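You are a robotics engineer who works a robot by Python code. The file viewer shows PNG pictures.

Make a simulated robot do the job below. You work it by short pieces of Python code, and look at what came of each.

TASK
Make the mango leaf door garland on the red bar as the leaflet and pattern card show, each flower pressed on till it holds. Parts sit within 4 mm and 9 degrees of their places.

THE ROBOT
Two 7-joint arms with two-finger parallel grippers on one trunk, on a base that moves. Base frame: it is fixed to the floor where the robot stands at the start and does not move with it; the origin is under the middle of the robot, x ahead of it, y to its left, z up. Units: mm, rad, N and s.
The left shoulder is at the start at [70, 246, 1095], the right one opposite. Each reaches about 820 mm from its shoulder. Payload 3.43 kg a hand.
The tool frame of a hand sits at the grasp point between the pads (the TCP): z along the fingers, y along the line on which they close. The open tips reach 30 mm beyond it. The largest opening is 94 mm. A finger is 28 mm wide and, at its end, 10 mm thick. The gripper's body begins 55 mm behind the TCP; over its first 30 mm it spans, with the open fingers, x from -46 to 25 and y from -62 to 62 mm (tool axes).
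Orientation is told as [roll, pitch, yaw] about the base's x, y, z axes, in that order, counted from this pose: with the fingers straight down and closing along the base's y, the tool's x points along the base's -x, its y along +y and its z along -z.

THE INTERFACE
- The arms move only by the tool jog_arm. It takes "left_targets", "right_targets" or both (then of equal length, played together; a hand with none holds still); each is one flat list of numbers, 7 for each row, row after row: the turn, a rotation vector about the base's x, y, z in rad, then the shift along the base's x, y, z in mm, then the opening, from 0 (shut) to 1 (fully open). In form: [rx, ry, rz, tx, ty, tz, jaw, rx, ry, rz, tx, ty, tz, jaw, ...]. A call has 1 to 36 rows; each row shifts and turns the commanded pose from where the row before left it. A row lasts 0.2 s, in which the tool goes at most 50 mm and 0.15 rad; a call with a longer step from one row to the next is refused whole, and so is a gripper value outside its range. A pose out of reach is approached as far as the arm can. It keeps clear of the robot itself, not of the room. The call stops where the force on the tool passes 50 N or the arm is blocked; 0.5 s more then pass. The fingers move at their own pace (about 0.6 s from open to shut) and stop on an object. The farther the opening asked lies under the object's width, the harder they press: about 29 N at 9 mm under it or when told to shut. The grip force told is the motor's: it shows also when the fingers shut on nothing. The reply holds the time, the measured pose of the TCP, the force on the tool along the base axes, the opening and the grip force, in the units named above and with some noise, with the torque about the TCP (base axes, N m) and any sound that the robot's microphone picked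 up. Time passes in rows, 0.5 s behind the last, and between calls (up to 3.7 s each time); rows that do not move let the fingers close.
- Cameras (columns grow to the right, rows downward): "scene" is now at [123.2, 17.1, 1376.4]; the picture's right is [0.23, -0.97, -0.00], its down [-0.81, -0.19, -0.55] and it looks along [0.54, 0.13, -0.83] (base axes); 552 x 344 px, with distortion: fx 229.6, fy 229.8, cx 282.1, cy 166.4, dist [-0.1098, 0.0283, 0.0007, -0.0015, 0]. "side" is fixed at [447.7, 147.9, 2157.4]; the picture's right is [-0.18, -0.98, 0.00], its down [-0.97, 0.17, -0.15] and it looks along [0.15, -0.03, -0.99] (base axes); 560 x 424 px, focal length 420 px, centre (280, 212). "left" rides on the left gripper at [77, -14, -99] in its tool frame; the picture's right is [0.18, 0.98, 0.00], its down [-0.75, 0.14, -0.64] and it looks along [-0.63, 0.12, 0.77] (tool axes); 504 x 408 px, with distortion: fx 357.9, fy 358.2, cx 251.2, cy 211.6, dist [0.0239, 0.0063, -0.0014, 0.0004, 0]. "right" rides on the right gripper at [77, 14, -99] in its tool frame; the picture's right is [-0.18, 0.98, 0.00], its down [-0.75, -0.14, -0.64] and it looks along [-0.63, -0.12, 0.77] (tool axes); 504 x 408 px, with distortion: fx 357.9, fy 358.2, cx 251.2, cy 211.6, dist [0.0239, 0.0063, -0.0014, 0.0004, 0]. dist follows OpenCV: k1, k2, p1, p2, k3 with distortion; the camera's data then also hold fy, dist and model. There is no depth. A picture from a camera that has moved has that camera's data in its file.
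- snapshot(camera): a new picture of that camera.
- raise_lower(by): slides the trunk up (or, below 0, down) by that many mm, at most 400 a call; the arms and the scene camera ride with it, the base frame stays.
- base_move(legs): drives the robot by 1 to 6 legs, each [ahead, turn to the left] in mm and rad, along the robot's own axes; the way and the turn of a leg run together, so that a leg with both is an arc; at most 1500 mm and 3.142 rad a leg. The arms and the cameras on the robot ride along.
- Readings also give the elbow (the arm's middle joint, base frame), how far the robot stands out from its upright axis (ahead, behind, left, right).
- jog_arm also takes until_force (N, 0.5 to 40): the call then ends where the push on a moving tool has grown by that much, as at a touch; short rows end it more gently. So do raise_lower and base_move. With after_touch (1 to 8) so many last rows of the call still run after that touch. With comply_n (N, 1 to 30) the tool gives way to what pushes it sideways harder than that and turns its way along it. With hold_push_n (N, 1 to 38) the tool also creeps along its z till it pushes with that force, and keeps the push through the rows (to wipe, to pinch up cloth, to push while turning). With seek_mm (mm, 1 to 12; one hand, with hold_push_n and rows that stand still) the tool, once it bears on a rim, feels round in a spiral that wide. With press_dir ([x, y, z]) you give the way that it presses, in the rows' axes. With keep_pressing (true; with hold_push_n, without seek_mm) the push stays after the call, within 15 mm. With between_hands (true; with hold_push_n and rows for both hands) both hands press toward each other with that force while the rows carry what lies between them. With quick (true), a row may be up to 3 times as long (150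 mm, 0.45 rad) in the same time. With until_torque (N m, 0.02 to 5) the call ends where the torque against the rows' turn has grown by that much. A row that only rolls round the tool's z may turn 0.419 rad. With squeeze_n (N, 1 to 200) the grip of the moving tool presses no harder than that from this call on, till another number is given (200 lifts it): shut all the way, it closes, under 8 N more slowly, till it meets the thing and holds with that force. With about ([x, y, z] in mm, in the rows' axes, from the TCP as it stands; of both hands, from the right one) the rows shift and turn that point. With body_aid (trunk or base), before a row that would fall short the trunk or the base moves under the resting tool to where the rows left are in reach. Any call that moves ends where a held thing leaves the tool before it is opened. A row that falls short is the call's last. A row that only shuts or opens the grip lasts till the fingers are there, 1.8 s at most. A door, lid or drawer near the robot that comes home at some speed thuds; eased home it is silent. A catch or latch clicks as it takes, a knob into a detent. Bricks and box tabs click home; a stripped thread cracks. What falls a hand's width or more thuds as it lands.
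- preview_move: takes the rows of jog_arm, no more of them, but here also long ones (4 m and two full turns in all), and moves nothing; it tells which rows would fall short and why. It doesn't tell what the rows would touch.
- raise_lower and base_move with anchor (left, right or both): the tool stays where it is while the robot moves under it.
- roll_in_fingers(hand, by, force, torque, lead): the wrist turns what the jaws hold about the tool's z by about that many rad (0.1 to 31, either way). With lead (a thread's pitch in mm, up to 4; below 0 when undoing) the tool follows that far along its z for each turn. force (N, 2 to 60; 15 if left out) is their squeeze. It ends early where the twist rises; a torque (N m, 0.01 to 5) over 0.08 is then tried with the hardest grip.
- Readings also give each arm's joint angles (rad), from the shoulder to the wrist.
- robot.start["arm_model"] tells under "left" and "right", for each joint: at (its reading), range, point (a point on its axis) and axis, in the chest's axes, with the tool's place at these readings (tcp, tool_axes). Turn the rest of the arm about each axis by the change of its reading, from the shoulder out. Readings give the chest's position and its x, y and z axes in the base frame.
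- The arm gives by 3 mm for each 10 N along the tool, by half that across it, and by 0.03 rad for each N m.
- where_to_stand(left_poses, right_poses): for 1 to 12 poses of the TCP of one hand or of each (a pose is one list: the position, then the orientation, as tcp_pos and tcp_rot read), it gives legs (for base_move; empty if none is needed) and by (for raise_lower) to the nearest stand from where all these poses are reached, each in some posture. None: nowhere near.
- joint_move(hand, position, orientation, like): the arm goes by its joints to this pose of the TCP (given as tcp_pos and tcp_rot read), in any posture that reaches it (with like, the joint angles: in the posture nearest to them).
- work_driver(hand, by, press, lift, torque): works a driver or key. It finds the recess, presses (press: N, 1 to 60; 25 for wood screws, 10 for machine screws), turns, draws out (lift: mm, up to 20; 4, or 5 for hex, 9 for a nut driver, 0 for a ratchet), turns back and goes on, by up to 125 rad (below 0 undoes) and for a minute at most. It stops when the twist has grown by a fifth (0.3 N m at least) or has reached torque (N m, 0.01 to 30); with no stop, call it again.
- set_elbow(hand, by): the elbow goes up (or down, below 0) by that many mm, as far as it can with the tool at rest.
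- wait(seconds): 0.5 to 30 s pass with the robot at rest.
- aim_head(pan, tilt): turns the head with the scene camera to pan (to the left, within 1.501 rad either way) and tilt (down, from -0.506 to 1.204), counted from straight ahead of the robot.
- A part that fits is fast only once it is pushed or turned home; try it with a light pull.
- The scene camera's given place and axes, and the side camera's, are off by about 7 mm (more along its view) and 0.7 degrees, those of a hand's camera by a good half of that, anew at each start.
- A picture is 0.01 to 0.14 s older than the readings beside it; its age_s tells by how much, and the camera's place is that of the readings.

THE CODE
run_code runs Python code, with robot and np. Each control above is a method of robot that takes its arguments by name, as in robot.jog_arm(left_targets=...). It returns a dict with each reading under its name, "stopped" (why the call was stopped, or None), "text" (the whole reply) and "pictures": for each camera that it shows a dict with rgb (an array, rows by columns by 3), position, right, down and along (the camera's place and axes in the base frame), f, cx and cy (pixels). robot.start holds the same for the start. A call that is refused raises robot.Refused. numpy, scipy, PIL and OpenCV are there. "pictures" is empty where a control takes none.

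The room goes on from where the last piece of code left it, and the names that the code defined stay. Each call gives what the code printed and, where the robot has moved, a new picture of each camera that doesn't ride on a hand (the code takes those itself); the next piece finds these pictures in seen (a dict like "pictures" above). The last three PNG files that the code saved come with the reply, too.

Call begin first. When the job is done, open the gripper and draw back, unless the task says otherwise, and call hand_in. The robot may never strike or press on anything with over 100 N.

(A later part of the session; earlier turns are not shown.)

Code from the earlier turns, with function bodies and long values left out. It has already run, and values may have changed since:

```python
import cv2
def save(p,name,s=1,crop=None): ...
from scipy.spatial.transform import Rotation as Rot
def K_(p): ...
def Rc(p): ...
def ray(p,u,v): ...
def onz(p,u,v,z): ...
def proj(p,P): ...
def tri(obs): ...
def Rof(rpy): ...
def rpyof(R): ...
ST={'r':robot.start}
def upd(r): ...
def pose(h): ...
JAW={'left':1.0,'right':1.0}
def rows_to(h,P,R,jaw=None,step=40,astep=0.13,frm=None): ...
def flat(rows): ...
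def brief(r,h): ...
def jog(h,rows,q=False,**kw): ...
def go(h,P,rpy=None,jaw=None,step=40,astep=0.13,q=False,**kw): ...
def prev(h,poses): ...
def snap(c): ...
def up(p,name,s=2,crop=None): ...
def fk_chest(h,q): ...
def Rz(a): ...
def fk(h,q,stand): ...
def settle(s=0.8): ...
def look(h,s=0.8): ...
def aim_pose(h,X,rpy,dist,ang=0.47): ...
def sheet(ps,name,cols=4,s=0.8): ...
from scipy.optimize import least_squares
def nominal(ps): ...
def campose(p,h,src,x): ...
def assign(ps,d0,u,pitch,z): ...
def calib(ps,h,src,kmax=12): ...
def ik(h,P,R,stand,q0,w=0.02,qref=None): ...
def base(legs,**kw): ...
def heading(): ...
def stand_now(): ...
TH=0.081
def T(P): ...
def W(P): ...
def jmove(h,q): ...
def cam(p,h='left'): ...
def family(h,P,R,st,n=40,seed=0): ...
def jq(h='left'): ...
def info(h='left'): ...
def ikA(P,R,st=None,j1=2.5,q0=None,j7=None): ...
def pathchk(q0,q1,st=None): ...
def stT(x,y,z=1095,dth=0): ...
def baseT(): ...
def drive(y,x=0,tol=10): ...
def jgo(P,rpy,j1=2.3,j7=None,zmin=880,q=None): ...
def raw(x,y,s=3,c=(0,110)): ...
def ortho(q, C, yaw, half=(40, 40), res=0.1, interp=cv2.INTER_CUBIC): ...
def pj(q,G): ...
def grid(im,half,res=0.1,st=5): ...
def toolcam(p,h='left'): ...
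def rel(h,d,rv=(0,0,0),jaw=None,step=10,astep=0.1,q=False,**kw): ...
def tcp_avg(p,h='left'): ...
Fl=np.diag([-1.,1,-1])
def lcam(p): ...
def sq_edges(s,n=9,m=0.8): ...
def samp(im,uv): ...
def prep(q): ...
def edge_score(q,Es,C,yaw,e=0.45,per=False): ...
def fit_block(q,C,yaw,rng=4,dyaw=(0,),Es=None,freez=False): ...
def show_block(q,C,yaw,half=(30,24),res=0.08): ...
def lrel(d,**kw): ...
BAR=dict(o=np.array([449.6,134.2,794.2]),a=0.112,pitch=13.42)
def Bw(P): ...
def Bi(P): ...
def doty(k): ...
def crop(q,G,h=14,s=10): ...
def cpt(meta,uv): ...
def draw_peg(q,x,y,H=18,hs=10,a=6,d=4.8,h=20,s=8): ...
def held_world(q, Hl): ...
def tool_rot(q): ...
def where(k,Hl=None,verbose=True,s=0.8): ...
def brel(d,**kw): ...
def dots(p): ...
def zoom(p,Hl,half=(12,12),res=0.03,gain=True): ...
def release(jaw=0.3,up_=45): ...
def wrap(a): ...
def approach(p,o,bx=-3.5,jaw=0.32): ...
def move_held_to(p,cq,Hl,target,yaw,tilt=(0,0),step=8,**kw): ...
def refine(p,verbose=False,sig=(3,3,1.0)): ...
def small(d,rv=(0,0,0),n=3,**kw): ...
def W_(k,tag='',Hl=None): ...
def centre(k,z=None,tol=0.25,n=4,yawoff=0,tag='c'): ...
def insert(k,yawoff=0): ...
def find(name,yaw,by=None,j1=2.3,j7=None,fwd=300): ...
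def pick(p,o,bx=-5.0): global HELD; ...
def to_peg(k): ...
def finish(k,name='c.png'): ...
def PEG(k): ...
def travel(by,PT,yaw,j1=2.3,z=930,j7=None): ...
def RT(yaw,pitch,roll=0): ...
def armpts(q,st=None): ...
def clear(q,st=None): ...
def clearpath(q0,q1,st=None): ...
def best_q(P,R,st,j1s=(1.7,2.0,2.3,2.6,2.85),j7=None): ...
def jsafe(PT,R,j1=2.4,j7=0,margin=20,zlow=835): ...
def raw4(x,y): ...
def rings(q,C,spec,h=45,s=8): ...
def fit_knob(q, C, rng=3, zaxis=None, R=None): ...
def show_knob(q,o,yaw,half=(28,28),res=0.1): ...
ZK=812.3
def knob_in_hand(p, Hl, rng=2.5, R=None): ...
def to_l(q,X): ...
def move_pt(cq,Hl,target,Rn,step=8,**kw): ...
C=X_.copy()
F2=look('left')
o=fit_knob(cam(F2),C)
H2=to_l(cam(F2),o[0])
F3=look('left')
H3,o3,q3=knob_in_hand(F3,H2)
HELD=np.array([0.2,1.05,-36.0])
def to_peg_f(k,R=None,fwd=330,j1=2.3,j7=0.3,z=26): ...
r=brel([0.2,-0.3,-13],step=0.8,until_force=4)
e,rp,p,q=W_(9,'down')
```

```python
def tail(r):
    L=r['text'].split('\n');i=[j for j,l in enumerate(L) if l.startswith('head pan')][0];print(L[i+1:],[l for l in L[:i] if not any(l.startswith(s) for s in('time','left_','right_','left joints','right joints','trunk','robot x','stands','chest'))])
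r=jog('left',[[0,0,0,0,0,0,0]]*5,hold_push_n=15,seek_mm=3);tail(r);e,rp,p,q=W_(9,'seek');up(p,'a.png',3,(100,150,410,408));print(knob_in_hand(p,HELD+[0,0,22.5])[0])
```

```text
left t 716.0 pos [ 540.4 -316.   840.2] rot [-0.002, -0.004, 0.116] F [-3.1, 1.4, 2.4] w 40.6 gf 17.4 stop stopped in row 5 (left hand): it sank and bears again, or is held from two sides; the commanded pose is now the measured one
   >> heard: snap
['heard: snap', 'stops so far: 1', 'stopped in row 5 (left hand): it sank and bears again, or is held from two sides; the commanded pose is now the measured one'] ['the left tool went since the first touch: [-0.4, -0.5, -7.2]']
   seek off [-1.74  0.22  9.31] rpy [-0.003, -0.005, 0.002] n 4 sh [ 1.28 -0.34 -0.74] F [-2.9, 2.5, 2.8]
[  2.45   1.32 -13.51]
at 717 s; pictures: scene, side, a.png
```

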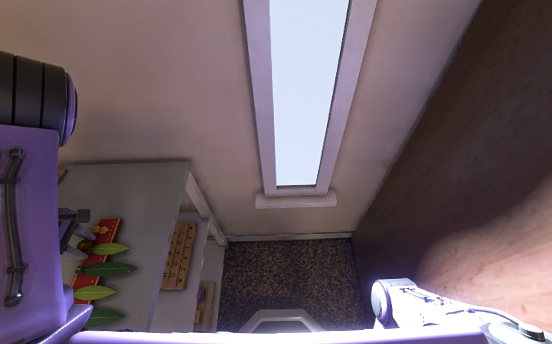

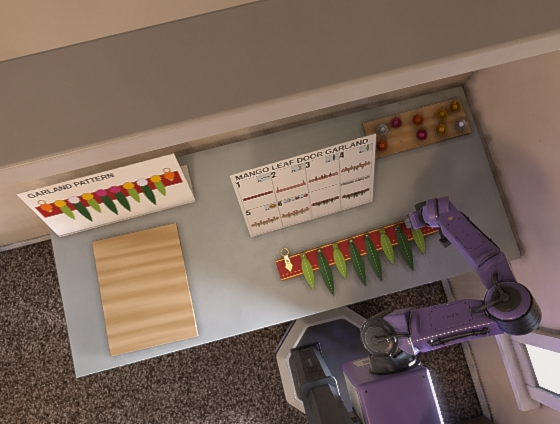

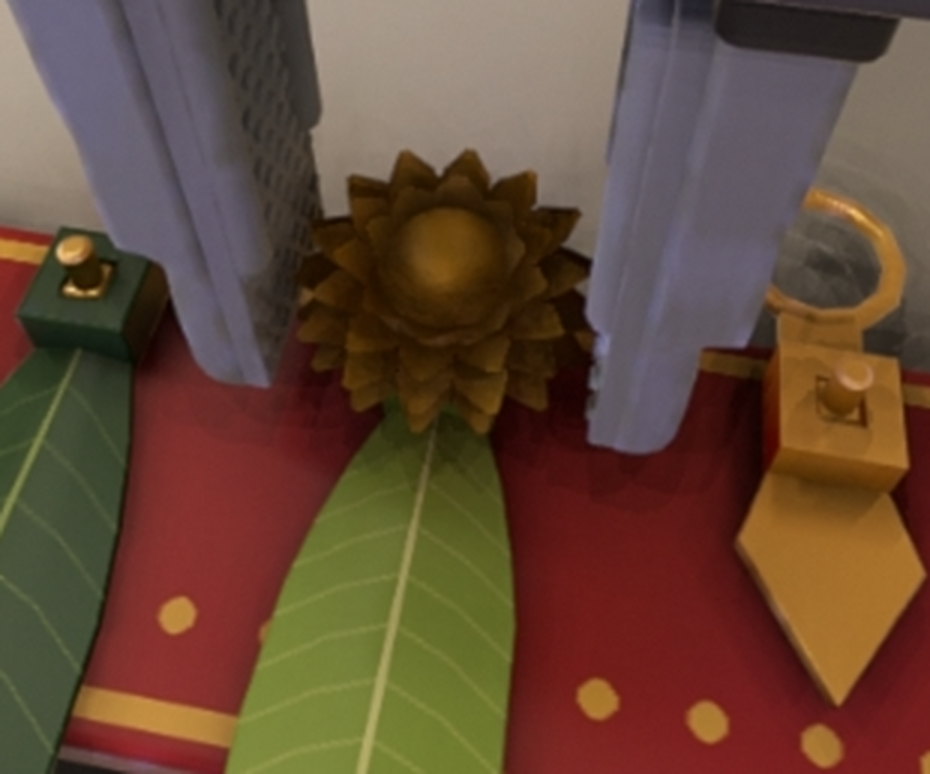

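```python
release(jaw=0.54,up_=40);p=look('left');q=refine(p,True)
o=fit_knob(q,Bw(PEG(9)+[0,0,10+22.5]));print(Bi(o[0])-PEG(9),o[1:]);up(p,'a.png',3,(0,110,504,408));save(show_knob(q,o,BAR['a']),'b.png')
```

```text
dots [28, 32] shift [-0.14 -0.27  0.84] 0.0026 rms 0.05
[-0.42  0.34 32.5 ] (np.float64(6.169559428992761), np.float64(0.9731523998807834))
at 721 s; pictures: scene, side, a.png, b.png
```

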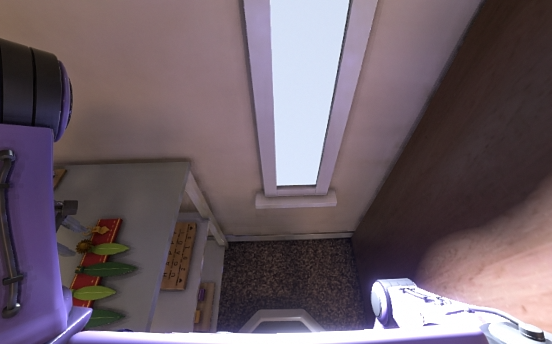

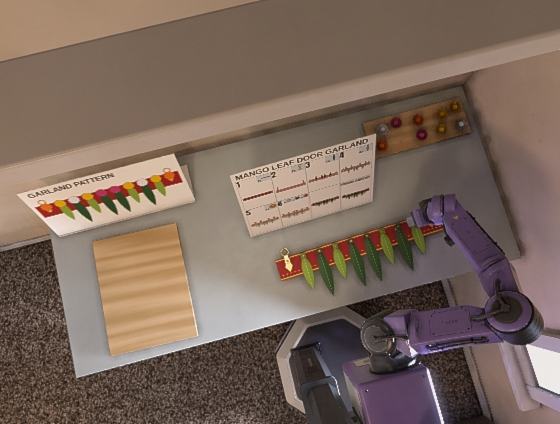

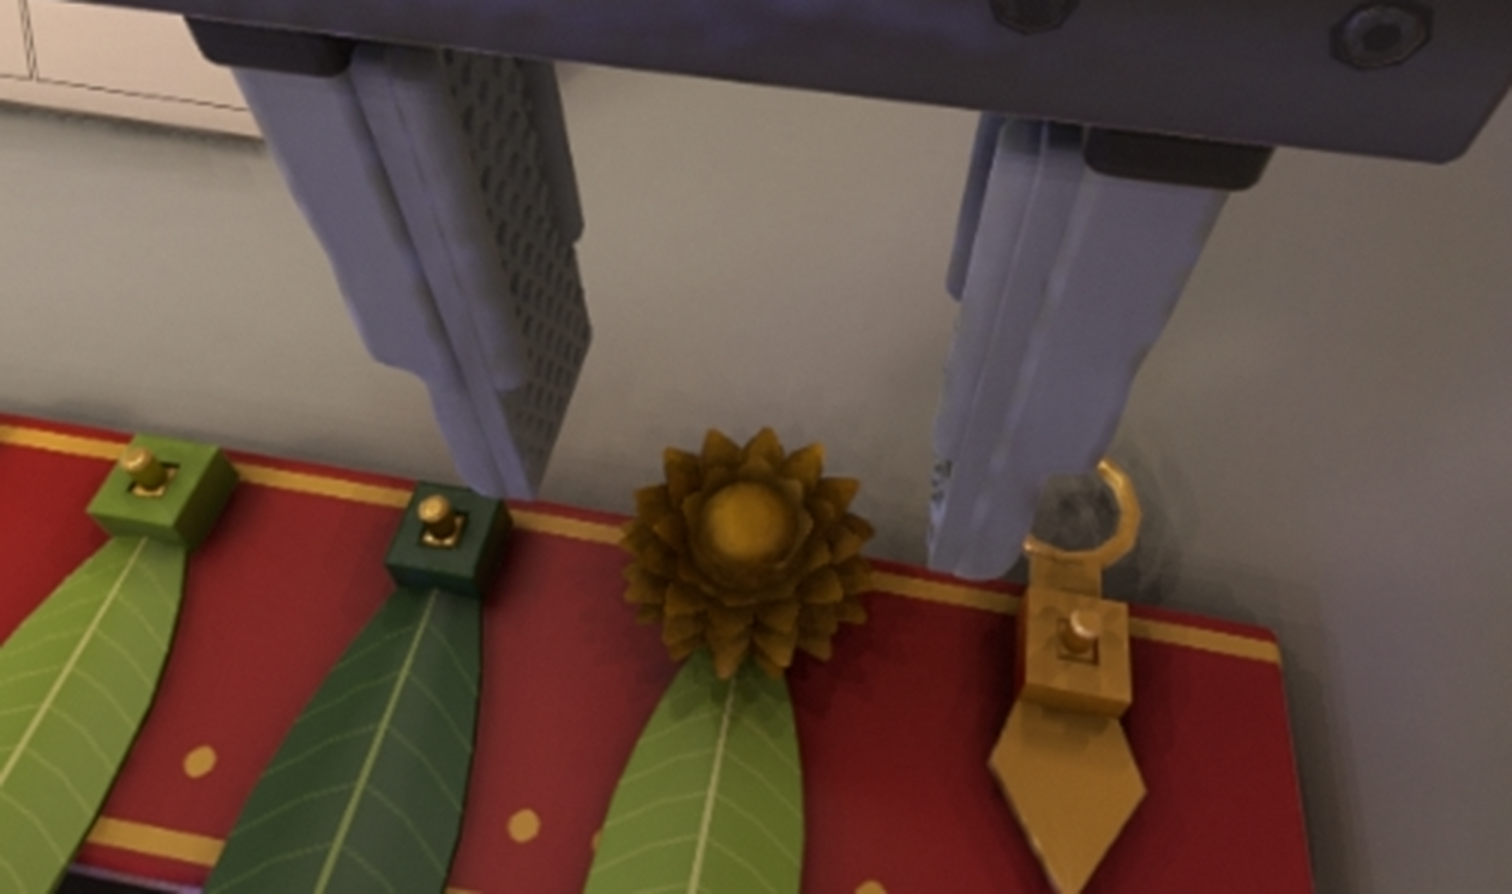

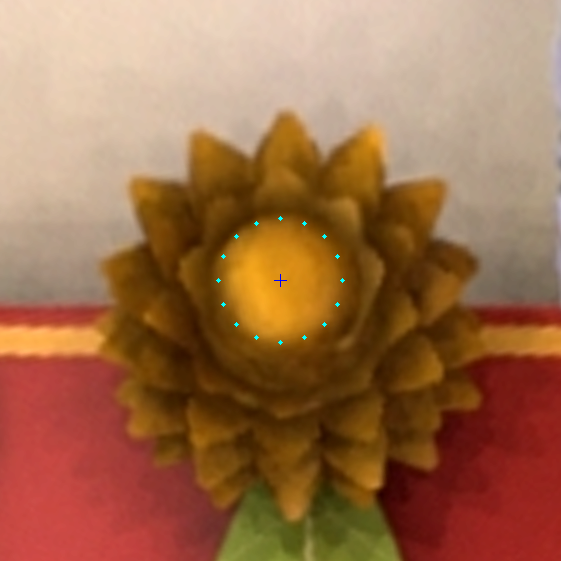

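```python
FLT={'Y4':[787.5,-543.5],'Y1':[837,-562],'Y2':[851,-613],'Wnear':[787,-613],'Mnear':[787,-473.5],'Onear':[786,-335],'Wfar':[838,-350],'Mfar':[849,-403],'Ofar':[840,-478]}
def gl(R): return np.array([0,1.05,-21. if R[2,2]<-0.985 else -23.])
def tcp_for(CT,R,dz=0): return T(W([CT[0],CT[1],805.3+dz])-R@Fl@gl(R))
def to_flower(nm,by,R,j1=2.3,j7=0.3,jaw=0.56,margin=20,dz=32):
    P=pose('left')[0]
    if P[2]<900: rel('left',[0,0,915-P[2]],step=15,q=True,jaw=jaw)
    if by<-235:
        drive(-150,x=3);b0=baseT()[1];jsafe([600,b0-230,930],R,j1=2.7,j7=j7);print(ST['r']['stands out'])
    drive(by,x=3)
    jsafe(tcp_for(FLT[nm],R,dz+40)+[-25,12,0],R,j1=j1,j7=j7,margin=margin)
    jsafe(tcp_for(FLT[nm],R,dz),R,j1=j1,j7=j7,zlow=820,margin=margin)
    if abs(JAW['left']-jaw)>0.01: rel('left',[0,0,0],jaw=jaw,q=True)
    p=look('left');o=fit_knob(cam(p),W(FLT[nm]+[ZK]),5);print(nm,T(o[0]),o[1:]);return p,o
def pick_flower(p,o,R):
    global HELD,RG
    C=o[0].copy();G=gl(R)
    move_pt(cam(p),G,[C[0],C[1],805.3+18],R,step=5,until_force=4,q=True)
    p=look('left');o=fit_knob(cam(p),C,2);print('near',T(o[0]),o[1:]);C=(C+2*o[0])/3
    r=move_pt(cam(p),G,[C[0],C[1],805.3],R,step=2,until_force=3,q=True);assert not r['stopped']
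    p1=look('left');o1=fit_knob(cam(p1),C,2);h1=to_l(cam(p1),[o1[0][0],o1[0][1],805.3]);print('down',T(o1[0]),h1,tcp_avg(p1)[0][2])
    if abs(h1[1]-1.3)>1.2:
        d=tool_rot(cam(p1))@Fl@[0,h1[1]-1.3,0];jog('left',[[0,0,0]+list(d/3)+[JAW['left']]]*3,q=True)
    r=jog('left',[[0,0,0,0,0,0,0]],squeeze_n=20,q=True);p2=look('left');q2=cam(p2);o2=fit_knob(q2,C,2.5)
    foot=to_l(q2,[o2[0][0],o2[0][1],789.8]);RG=tool_rot(q2);kl=to_l(q2,o2[0]);print('grip w',ST['r']['left_grip_width'],'F',ST['r']['left_force'],'foot',foot,'knob',kl,o2[1:])
    r=rel('left',[0,0,12],step=2,until_force=6,q=True);assert not r['stopped']
    r=rel('left',[0,0,22],step=6,until_force=6,q=True)
    p3=look('left');k3,o3,q3=knob_in_hand(p3,kl);print('lifted knob',k3,'w',ST['r']['left_grip_width'])
    HELD=foot.copy();HELD[1]=1.05;ST['kl']=kl
    save(np.hstack([pp['rgb'][::-1,::-1][150:408,100:410] for pp in(p1,p2,p3)]),'b.png',1.8);return p3
def centre_f(k,R,z,tol=0.45,n=4):
    for i in range(n):
        e,rp,p,q=W_(k,'c');e=e-FB
        dz=0 if abs(z-e[2])<1.3 else z-e[2]
        rv=Rot.from_matrix(R@tool_rot(q).T).as_rotvec()
        if np.abs(rv).max()<0.012: rv=np.zeros(3)
        if (np.hypot(e[0],e[1])<tol and dz==0 and not rv.any()) or i==n-1: break
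        d=np.array([-e[0],-e[1],dz])-Rz(-BAR['a'])@np.cross(rv,tool_rot(q)@Fl@HELD)
        small(d,rv,n=max(3,int(abs(dz)/5)+1))
    return e,p
FB=np.array([-0.8,0,0])
def press(k,R,force=15,**kw):
    e,p=centre_f(k,R,22)
    r=brel([-e[0],-e[1],-13],step=0.8,until_force=4,q=True);e,rp,p,q=W_(k,'touch')
    r=jog('left',[[0,0,0,0,0,0,0]]*5,hold_push_n=force,seek_mm=3,press_dir=[0,0,-1],q=True);tail(r);e,rp,p,q=W_(k,'seek')
    print('knob in hand',knob_in_hand(p,ST['kl'])[0],ST['kl']);up(p,'c.png',2,(0,110,504,408));return 'snap' in r['text'],e
R=RT(0,0);p,o=to_flower('Y4',-225,R);up(p,'a.png',2,(0,110,504,408));save(show_knob(cam(p),o,TH),'b.png')
```

```text
drive -> [7.33, -223.626, -0.027] stop None
jm {'wall': 30, 'back': 114, 'leaf': 223, 'low': 868} stop None F [-0.3, 0.5, -0.9]
   q [ 2.29  0.73 -1.08  1.12  0.91 -1.3   0.53] elbow T [ 460.46 -462.87 1217.7 ] tcp T [ 761.62 -532.37  897.9 ]
jm {'wall': 68, 'back': 89, 'leaf': 218, 'low': 828} stop None F [-0.3, 0.0, -0.4]
   q [ 2.3   0.98 -0.78  0.86  0.51 -1.3   0.73] elbow T [ 500.12 -427.87 1173.3 ] tcp T [ 786.48 -543.82  858.2 ]
Y4 [ 786.37 -542.71  812.3 ] (np.float64(6.25218177428856), np.float64(0.967901278564771))
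at 728 s; pictures: scene, side, a.png, b.png
```

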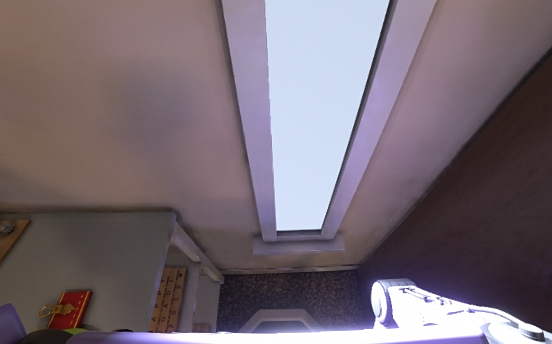

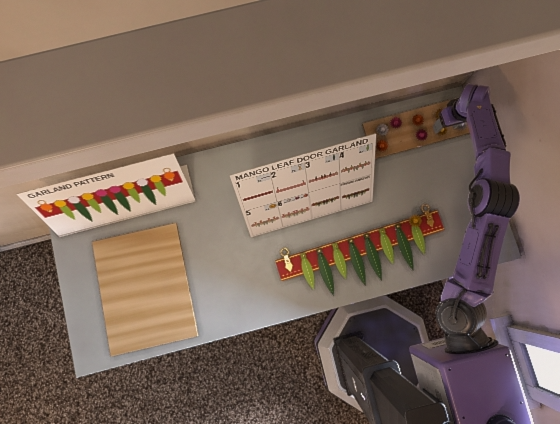

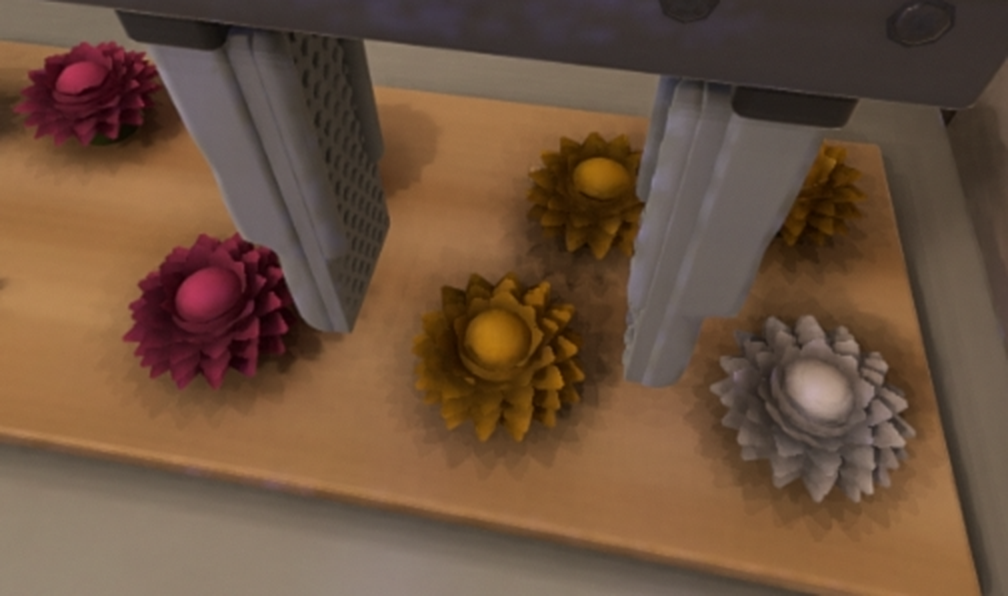

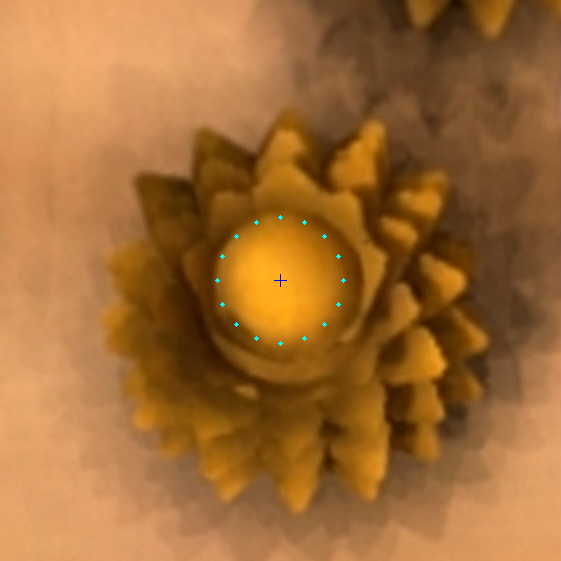

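```python
p3=pick_flower(p,o,R)
RP=Rz(BAR['a']-TH)@RG
to_peg_f(7,RP);print(press(7,RP))
```

```text
near [ 786.38 -542.86  812.3 ] (np.float64(6.220855255476188), np.float64(0.953765401275504))
down [ 786.26 -543.19  812.3 ] [ -1.13   0.07 -19.44] 824.7345688141395
grip w 40.4 F [0.8, -0.1, 0.7] foot [  0.63   1.4  -36.49] knob [  0.6    1.35 -13.99] (np.float64(6.21086930836766), np.float64(0.9417536711953354))
lifted knob [  0.62   1.27 -13.99] w 40.4
jm {'wall': 64, 'back': 93, 'leaf': 155, 'low': 872} stop None F [-0.3, 0.1, 0.4]
   q [ 2.67  0.12 -1.28  2.22  0.86 -0.9   0.14] elbow T [ 310.29 -435.43 1344.1 ] tcp T [ 560.49 -422.03  930.2 ]
drive -> [8.337, -150.669, -0.025] stop None
jm {'wall': 132, 'back': 316, 'leaf': 113, 'low': 898} stop None F [0.0, -0.1, 0.1]
   q [ 2.36 -0.16 -1.08  2.1   1.26 -1.16  0.41] elbow T [ 227.45 -439.95 1289.9 ] tcp T [ 512.06 -481.01  930.  ]
drive -> [3.28, 73.776, 0.022] stop None
   q [ 2.26 -0.1  -0.94  2.07  1.34 -1.    0.3 ] elbow T [ 250.35 -224.59 1266.9 ] tcp T [ 511.88 -250.84  867.  ]
   c off [ 0.67  0.37 37.26] rpy [-0.001, 0.002, 0.003] n 2 sh [-0.13 -0.28  0.68] F [0.4, 0.2, -0.4]
   c off [-0.28  0.16 21.  ] rpy [-0.001, 0.003, 0.004] n 3 sh [0.95 0.23 0.45] F [0.0, -1.2, -0.3]
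   c off [-1.29  0.1  20.97] rpy [-0.002, 0.002, 0.004] n 3 sh [0.07 0.3  0.96] F [-0.3, 0.1, -0.8]
   c off [-1.26  0.11 20.94] rpy [-0.002, 0.002, 0.004] n 3 sh [0.1  0.31 0.94] F [0.0, -0.5, -0.3]
left t 760.9 pos [ 527.9 -208.9  841.1] rot [0.005, 0.005, 0.118] F [-3.3, -0.7, 0.1] w 40.4 gf 18.8 stop stopped in row 17 (left hand): the force on the tool changed by as much as was asked; the commanded pose now lies on the row's line, as far along as the tool got
   >> heard: snap
   touch off [-1.65  0.37 10.61] rpy [0.005, 0.004, 0.003] n 3 sh [ 0.62 -0.58  0.08] F [-3.2, -1.5, 1.0]
['stops so far: 1'] ['the left tool went since the first touch: [2.4, -0.6, -2.3]']
   seek off [-1.37  0.01  8.33] rpy [-0.016, -0.004, 0.002] n 3 sh [-2.66  1.72 -0.08] F [-0.3, -3.1, 5.7]
knob in hand [  3.35   1.17 -14.  ] [  0.6    1.35 -13.99]
(False, array([-1.37,  0.01,  8.33]))
at 779 s; pictures: scene, side, b.png, c.png
```

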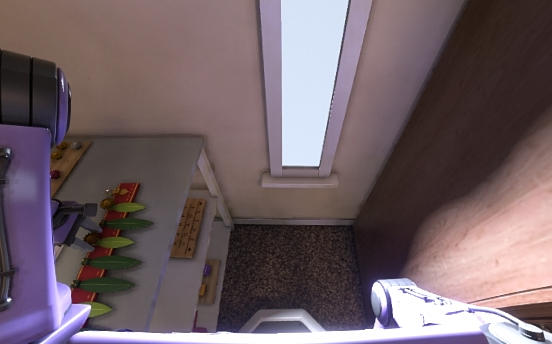

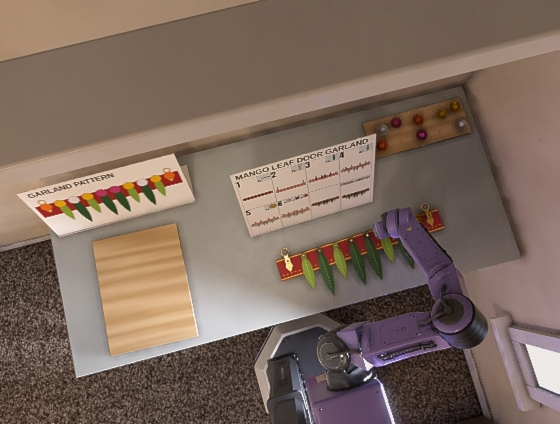

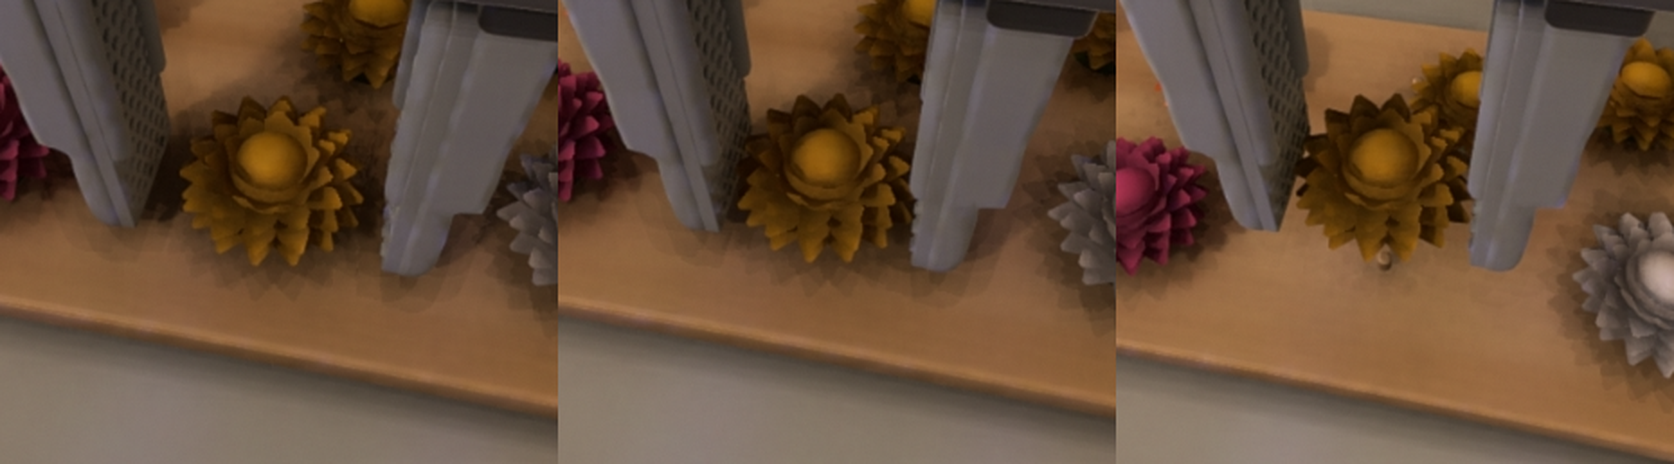

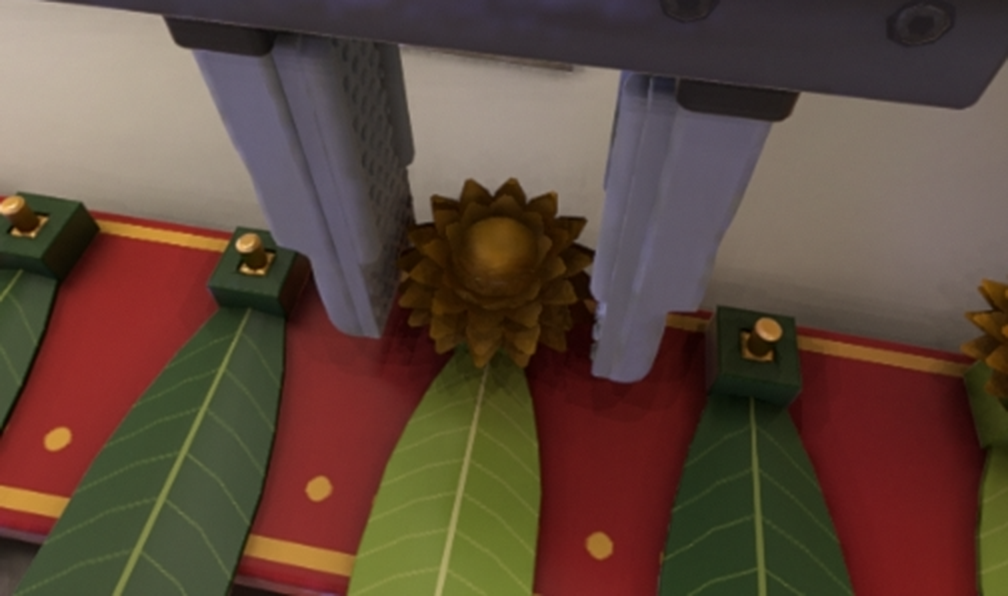

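```python
release(jaw=0.54,up_=40);p=look('left');q=refine(p,True,sig=(8,8,1))
o=fit_knob(q,Bw(PEG(7)+[0,0,32.5]));print(Bi(o[0])-PEG(7),o[1:]);up(p,'a.png',2,(0,110,504,408))
def survey(ks,z=905):
    ps=[]
    for k in ks:
        pk=T(Bw(PEG(k)));b=baseT()[1]
        if not 230<b-pk[1]<450: 
            jsafe([pk[0]-30,b-330,925],RT(BAR['a']-TH,0));drive(pk[1]+330,x=3)
        jsafe([pk[0]-30,pk[1],z],RT(BAR['a']-TH,0),j1=2.3);ps.append(look('left'))
    return ps
def refit_bar(ps):
    A=[];B=[]
    for p in ps:
        q=refine(p,True,sig=(8,8,1));c=cam(p)
        for k,uv in q['obs']: A.append([0,doty(k),0]);B.append(onz(c,*uv,BAR['o'][2]-0.5))
    A=np.array(A);B=np.array(B)
    s=least_squares(lambda x:((A@Rz(x[2]).T)[:,:2]+x[:2]-B[:,:2]).ravel(),[BAR['o'][0],BAR['o'][1],BAR['a']])
    print('bar',BAR['o'],BAR['a'],'->',s.x[:2],round(s.x[2],4),'rms',np.sqrt(np.mean(s.fun**2)));return s.x
rel('left',[0,0,25],q=True)
ps=survey([9,7,4,1]);x=refit_bar(ps);sheet(ps,'b.png',2,1.6)
```

```text
dots [20, 24] shift [-3.02  2.12  0.43] -0.0059 rms 0.08
[-0.29  0.44 32.5 ] (np.float64(6.123675034794047), np.float64(0.96050171113875))
jm {'wall': 255, 'back': 366, 'leaf': 119, 'low': 870} stop None F [-0.6, 0.0, -0.1]
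   q [ 2.3  -0.15 -0.82  1.8   1.15 -1.12  0.77] elbow T [ 232.64 -217.84 1269.6 ] tcp T [ 485.22 -359.34  906.6 ]
jm {'wall': 254, 'back': 390, 'leaf': 144, 'low': 872} stop None F [0.1, -0.7, -0.4]
   q [ 2.37 -0.24 -0.95  2.17  1.3  -1.07  0.39] elbow T [ 213.83 -201.06 1285.2 ] tcp T [ 481.96 -249.92  904.  ]
jm {'wall': 356, 'back': 395, 'leaf': 148, 'low': 874} stop None F [0.3, 0.1, 0.6]
   q [ 2.43 -0.27 -0.94  2.16  1.23 -1.1   0.48] elbow T [ 202.06 -190.37 1298.1 ] tcp T [ 475.36 -255.8   924.4 ]
drive -> [-0.044, 241.696, 0.023] stop None
jm {'wall': 524, 'back': 401, 'leaf': 151, 'low': 875} stop None F [-0.7, 1.0, 0.3]
   q [ 2.36 -0.26 -0.95  2.15  1.31 -1.09  0.42] elbow T [ 202.1   -36.67 1283.8 ] tcp T [475.77 -87.68 904.4 ]
jm {'wall': 523, 'back': 401, 'leaf': 151, 'low': 874} stop None F [0.0, -0.4, 0.4]
   q [ 2.43 -0.28 -0.94  2.16  1.23 -1.1   0.48] elbow T [ 196.74  -22.29 1302.2 ] tcp T [468.15 -88.77 924.9 ]
drive -> [-3.116, 404.077, 0.023] stop None
jm {'wall': 685, 'back': 407, 'leaf': 156, 'low': 875} stop None F [-0.5, -0.1, 0.9]
   q [ 2.36 -0.26 -0.94  2.16  1.31 -1.09  0.42] elbow T [ 199.78  123.94 1286.2 ] tcp T [469.23  74.08 905.9 ]
dots [24, 28, 32, 36, 37, 38, 39, 40] shift [-3.46  2.54  0.18] -0.0089 rms 0.14
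dots [16, 20, 24, 28, 32] shift [-3.14  2.55  0.9 ] -0.007 rms 0.15
dots [3, 4, 8, 12, 16, 20] shift [-1.81  2.02  0.99] -0.0077 rms 0.19
dots [0, 1, 2, 3, 4, 8] shift [ 1.18  3.17 -0.54] -0.008 rms 0.06
bar [449.  134.9 794.3] 0.118 -> [448.31 132.49] 0.1275 rms 0.4116527222914976
at 798 s; pictures: scene, side, a.png, b.png
```

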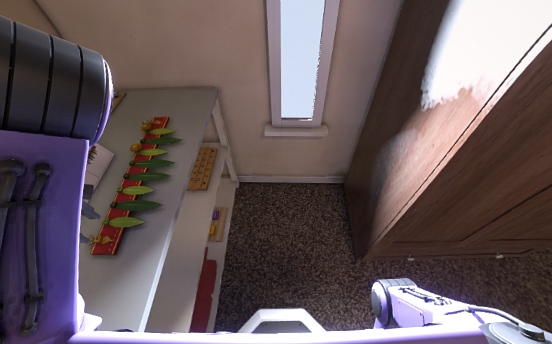

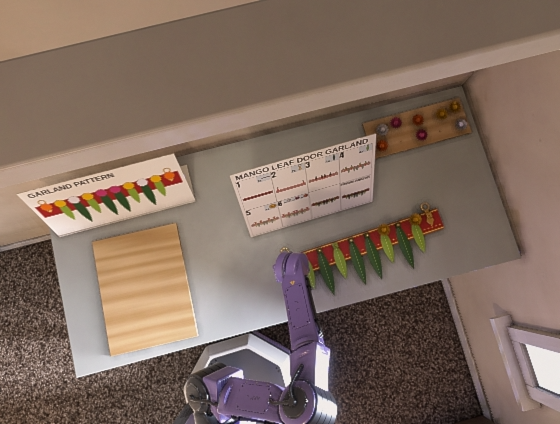

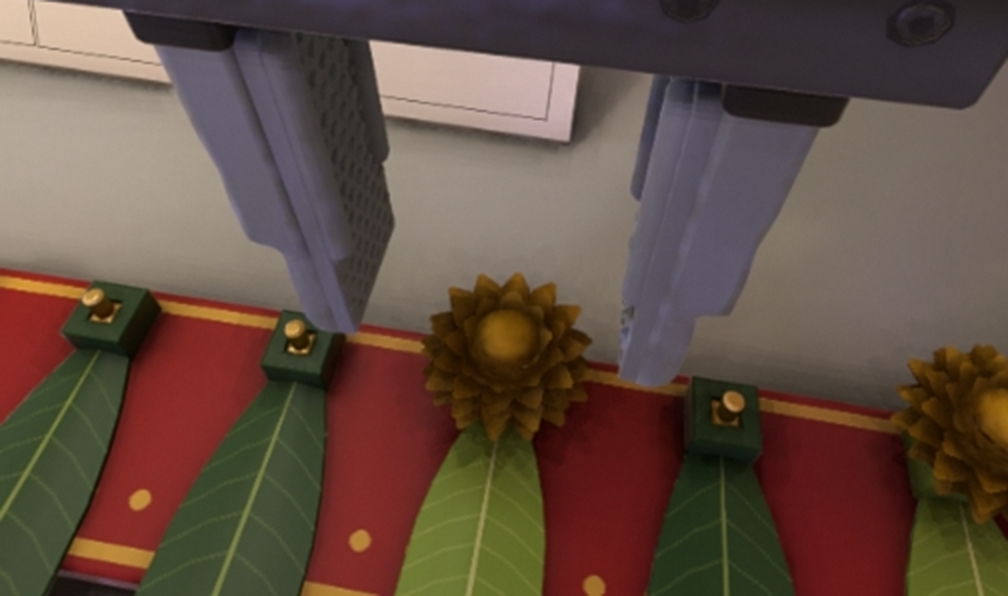

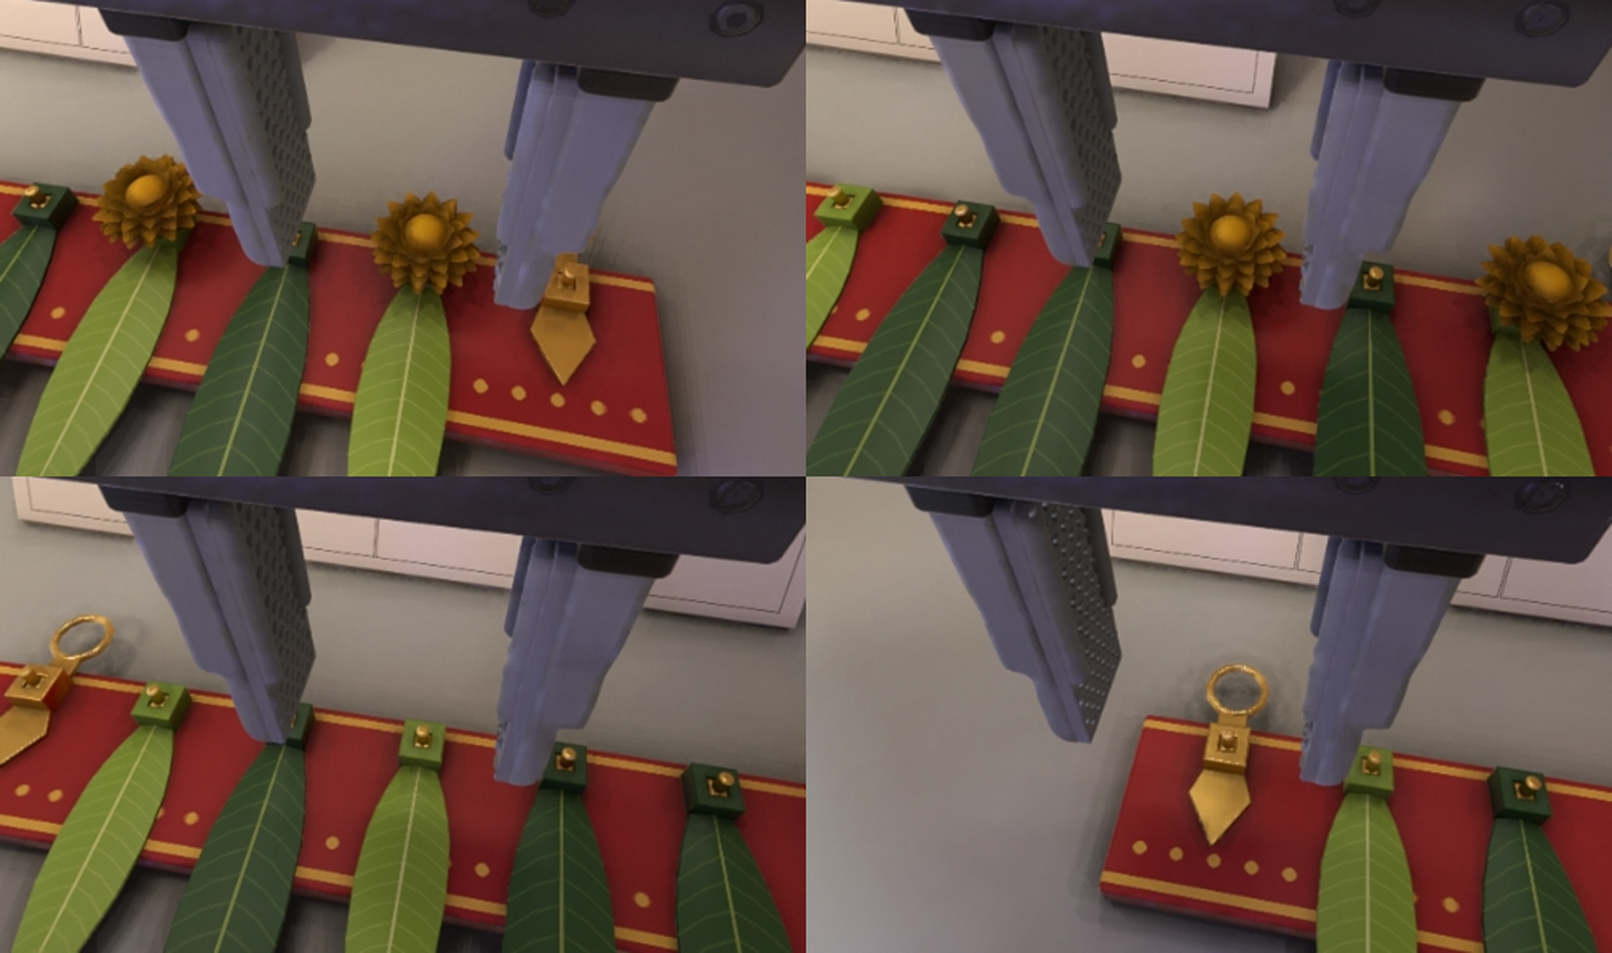

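```python
BAR['o']=np.array([448.3,132.5,794.0]);BAR['a']=0.1272
FB=np.array([-1.3,0.1,0])
def press(k,R,force=12):
    e,p=centre_f(k,R,22)
    r=brel([-e[0],-e[1],-13.5],step=0.8,until_force=5,q=True);snap_='snap' in r['text'];e,rp,p,q=W_(k,'touch')
    if not snap_ and e[2]>13.5:
        r=jog('left',[[0,0,0,0,0,0,0]]*5,hold_push_n=force,seek_mm=3,press_dir=[0,0,-1],q=True);tail(r);snap_='snap' in r['text'];e,rp,p,q=W_(k,'seek')
    if e[2]<13.5:
        r=brel([0,0,-5],step=0.6,until_force=9,q=True);snap_=snap_ or 'snap' in r['text'];e,rp,p,q=W_(k,'home')
    print('knob in hand',knob_in_hand(p,ST['kl'])[0],ST['kl']);up(p,'c.png',2,(0,110,504,408));return snap_,e
R=RT(-0.95,-0.35)
jsafe([510,baseT()[1]-330,925],RT(0,0))
p,o=to_flower('Y1',-215,R,j7=-0.5);up(p,'a.png',2,(0,110,504,408));save(show_knob(cam(p),o,TH-0.95),'b.png')
```

```text
jm {'wall': 686, 'back': 367, 'leaf': 132, 'low': 875} stop None F [-0.5, -0.2, 0.3]
   q [ 2.4  -0.14 -1.    2.05  1.19 -1.11  0.41] elbow T [ 232.79  128.89 1293.8 ] tcp T [508.21  73.42 924.4 ]
drive -> [11.805, -219.174, 0.028] stop None
jm {'wall': 26, 'back': 61, 'leaf': 186, 'low': 866} stop None F [-0.9, -0.2, -0.5]
   q [ 2.35  0.71 -1.03  1.19  1.05 -0.96 -0.74] elbow T [ 472.23 -430.32 1224.5 ] tcp T [ 806.93 -545.28  899.4 ]
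jm {'wall': 63, 'back': 36, 'leaf': 181, 'low': 826} stop None F [0.4, -0.6, 0.5]
   q [ 2.32  0.92 -0.81  0.97  0.72 -0.91 -0.58] elbow T [ 505.6  -406.04 1183.1 ] tcp T [ 830.51 -556.32  858.8 ]
Y1 [ 838.08 -560.57  812.3 ] (np.float64(6.568319187906578), np.float64(0.9161948681760761))
at 808 s; pictures: scene, side, a.png, b.png
```

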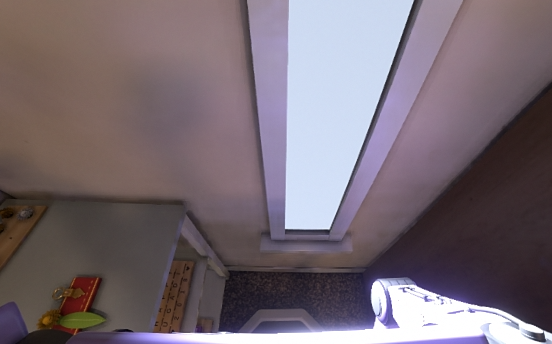

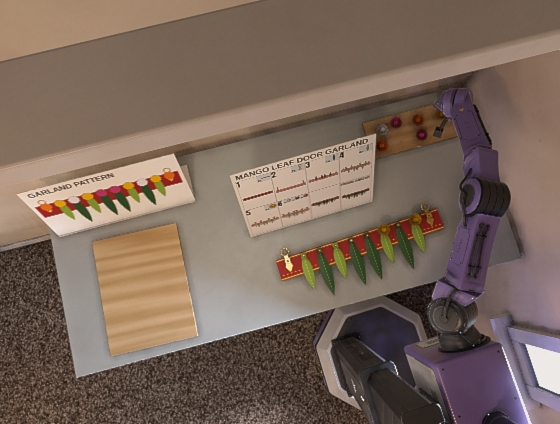

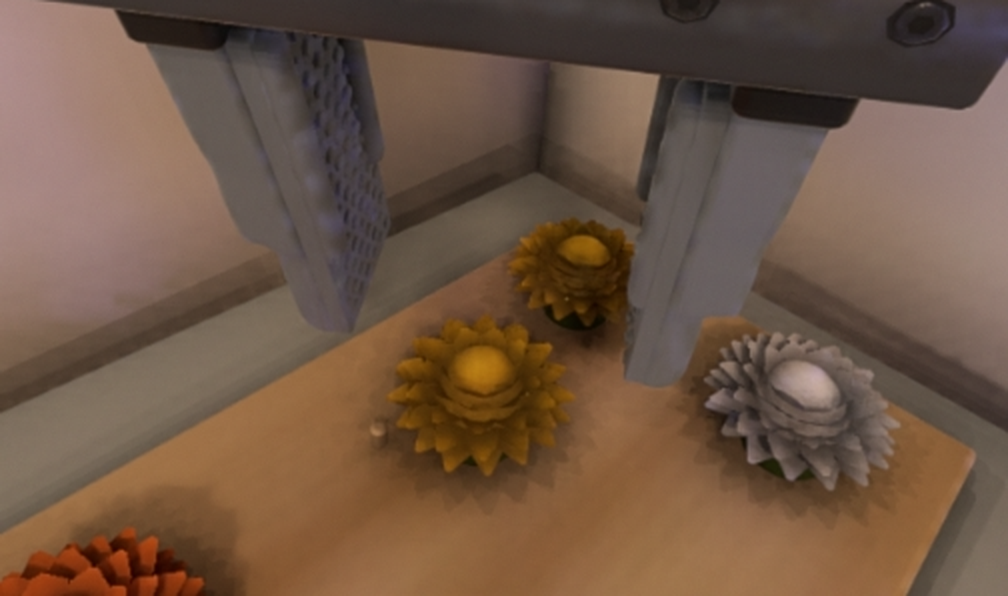

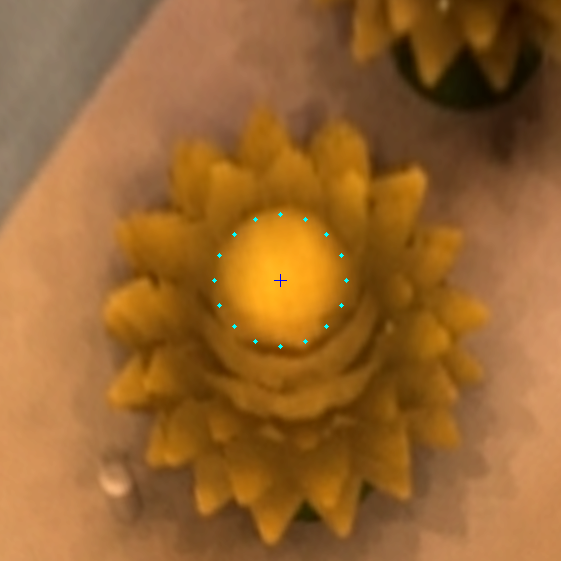

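```python
def gl(R): return np.array([0,1.05,-21. if R[2,2]<-0.985 else -24.3])
p3=pick_flower(p,o,R)
RP=Rz(BAR['a']-TH)@RG
pk=T(Bw(PEG(4)))
for fwd in(330,380,420):
    q_,e_=ikA(Bw(PEG(4)+[0,0,10])-RP@Fl@HELD,RP,stT(3,pk[1]+fwd),j1=2.3,j7=-0.5);print(fwd,q_,e_,clear(q_,stT(3,pk[1]+fwd)))
```

```text
near [ 838.44 -560.22  812.3 ] (np.float64(6.743986450496118), np.float64(0.9368637086135574))
down [ 836.89 -560.31  812.3 ] [  1.4    0.39 -22.71] 826.1251403803594
grip w 40.1 F [0.9, -0.7, 0.6] foot [ -3.77   0.39 -38.16] knob [  3.99   0.48 -17.04] (np.float64(6.705484241898219), np.float64(0.9126475682031003))
lifted knob [  3.94   0.44 -17.02] w 40.1
330 [ 2.3  -0.1  -0.85  2.34  2.06 -0.71 -1.44] 2.9123585721775947e-13 {'wall': 535, 'back': 369, 'leaf': 96, 'low': 808}
380 [ 2.3  -0.11 -0.78  2.21  1.89 -0.61 -1.25] 6.967667714054223e-13 {'wall': 535, 'back': 369, 'leaf': 96, 'low': 808}
420 [ 2.3  -0.08 -0.72  2.09  1.71 -0.54 -1.07] 6.487375805200672e-13 {'wall': 535, 'back': 369, 'leaf': 96, 'low': 808}
at 819 s; pictures: scene, side, b.png
```

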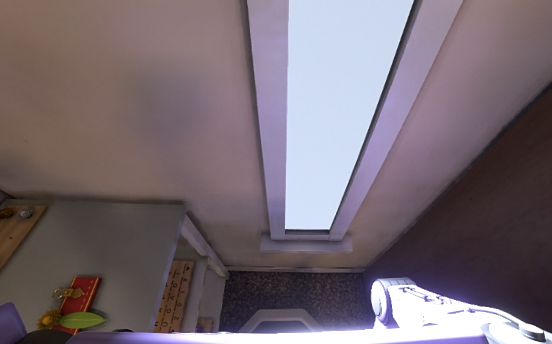

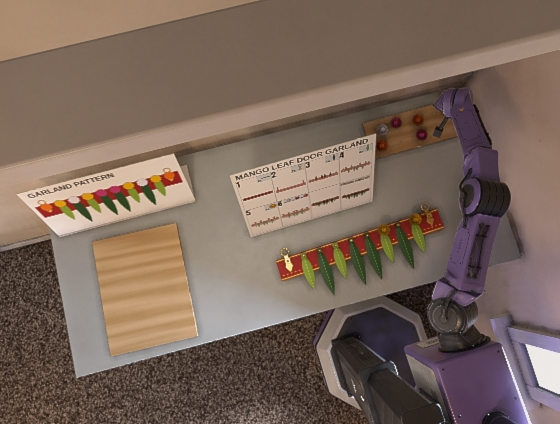

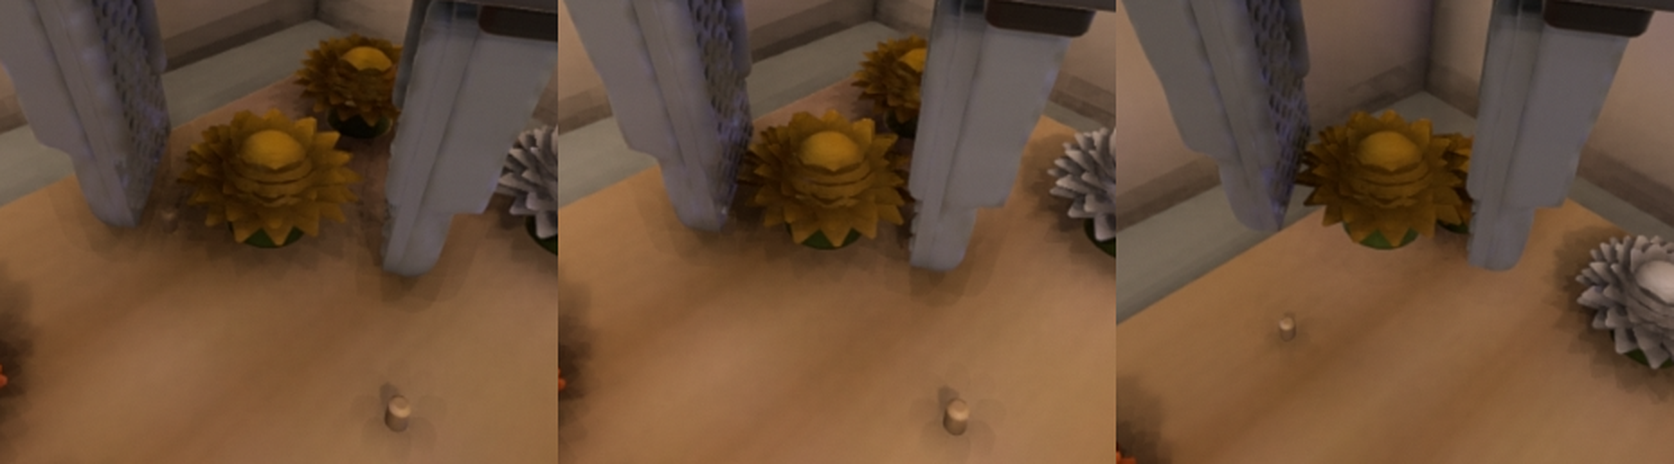

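```python
def foot_view(p,Hl=None,Rg=None):
    q=cam(p);Hl=HELD if Hl is None else Hl;X_=held_world(q,Hl);R=tool_rot(q)@Fl;yaw=np.arctan2(R[1,0],R[0,0])
    im=ortho(q,X_,yaw,(16,16),0.05).astype(float);im=np.clip(im*2.2,0,255).astype(np.uint8).copy()
    for t in np.arange(0,6.28,.2618): cv2.circle(im,(int(round(320+190*np.cos(t))),int(round(320+190*np.sin(t)))),2,(0,255,255),-1)
    return im
save(foot_view(p3),'a.png')
to_peg_f(4,RP,fwd=400,j7=-1.2);print(press(4,RP))
```

```text
jm {'wall': 62, 'back': 35, 'leaf': 153, 'low': 866} stop None F [-0.1, 0.0, 0.1]
   q [ 2.73  0.01 -1.27  2.44  1.41 -0.7  -1.45] elbow T [ 293.64 -405.69 1357.  ] tcp T [ 558.96 -417.39  930.3 ]
drive -> [9.46, -151.663, 0.028] stop None
jm {'wall': 66, 'back': 304, 'leaf': 127, 'low': 897} stop None F [0.4, -1.5, 0.1]
   q [ 2.42 -0.31 -0.87  2.14  1.5  -0.79 -0.72] elbow T [ 194.86 -417.44 1290.6 ] tcp T [ 506.39 -552.08  930.7 ]
drive -> [-3.081, 314.28, 0.024] stop None
   q [ 2.38 -0.13 -0.75  2.13  1.61 -0.57 -0.99] elbow T [ 233.68   32.3  1287.8 ] tcp T [498.04 -82.67 866.3 ]
   c off [-1.88  0.39 35.99] rpy [0.007, -0.354, -0.948] n 4 sh [-0.59 -0.84 -0.09] F [0.4, -0.1, 0.2]
   c off [-0.34 -0.06 21.66] rpy [0.006, -0.355, -0.949] n 4 sh [-1.13 -0.55 -0.48] F [1.2, 0.2, -0.1]
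   c off [-1.42  0.01 21.78] rpy [0.007, -0.354, -0.948] n 4 sh [-0.75 -0.28 -0.18] F [0.0, -0.2, 0.7]
left t 837.5 pos [502.7 -42.2 848.4] rot [0.007, -0.352, -0.827] F [0.7, 2.1, -0.1] w 40.1 gf 18.4 stop stopped in row 11 (left hand): the force on the tool changed by as much as was asked; the commanded pose now lies on the row's line, as far along as the tool got
   touch off [-1.67  0.53 16.68] rpy [0.008, -0.354, -0.948] n 4 sh [-0.65 -0.2  -0.2 ] F [-0.1, 2.0, 1.3]
left t 841.3 pos [503.5 -39.9 841.7] rot [0.003, -0.378, -0.825] F [-1.2, 2.5, 1.4] w 40.1 gf 18.5 stop stopped in row 5 (left hand): it sank and bears again, or is held from two sides; the commanded pose is now the measured one
   >> heard: snap
['heard: snap', 'stops so far: 1', 'stopped in row 5 (left hand): it sank and bears again, or is held from two sides; the commanded pose is now the measured one'] ['the left tool went since the first touch: [-0.2, 1.8, -6.8]']
   seek off [-1.38  1.27 10.05] rpy [0.004, -0.377, -0.948] n 4 sh [-1.   -1.56 -0.57] F [-2.4, 2.4, 2.6]
left t 844.1 pos [503.4 -39.9 841.6] rot [0.003, -0.383, -0.827] F [-2.3, 1.9, 2.3] w 40.1 gf 18.4 stop stopped in row 8 (left hand): the force on the tool changed by as much as was asked; the commanded pose now lies on the row's line, as far along as the tool got
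   home off [-1.32  1.25 10.01] rpy [0.006, -0.379, -0.95] n 4 sh [-1.06 -1.61 -0.59] F [-2.7, 0.0, 1.6]
knob in hand [  4.9   1.  -17.4] [  3.99   0.48 -17.04]
(True, array([-1.32,  1.25, 10.01]))
at 845 s; pictures: scene, side, a.png, c.png
```

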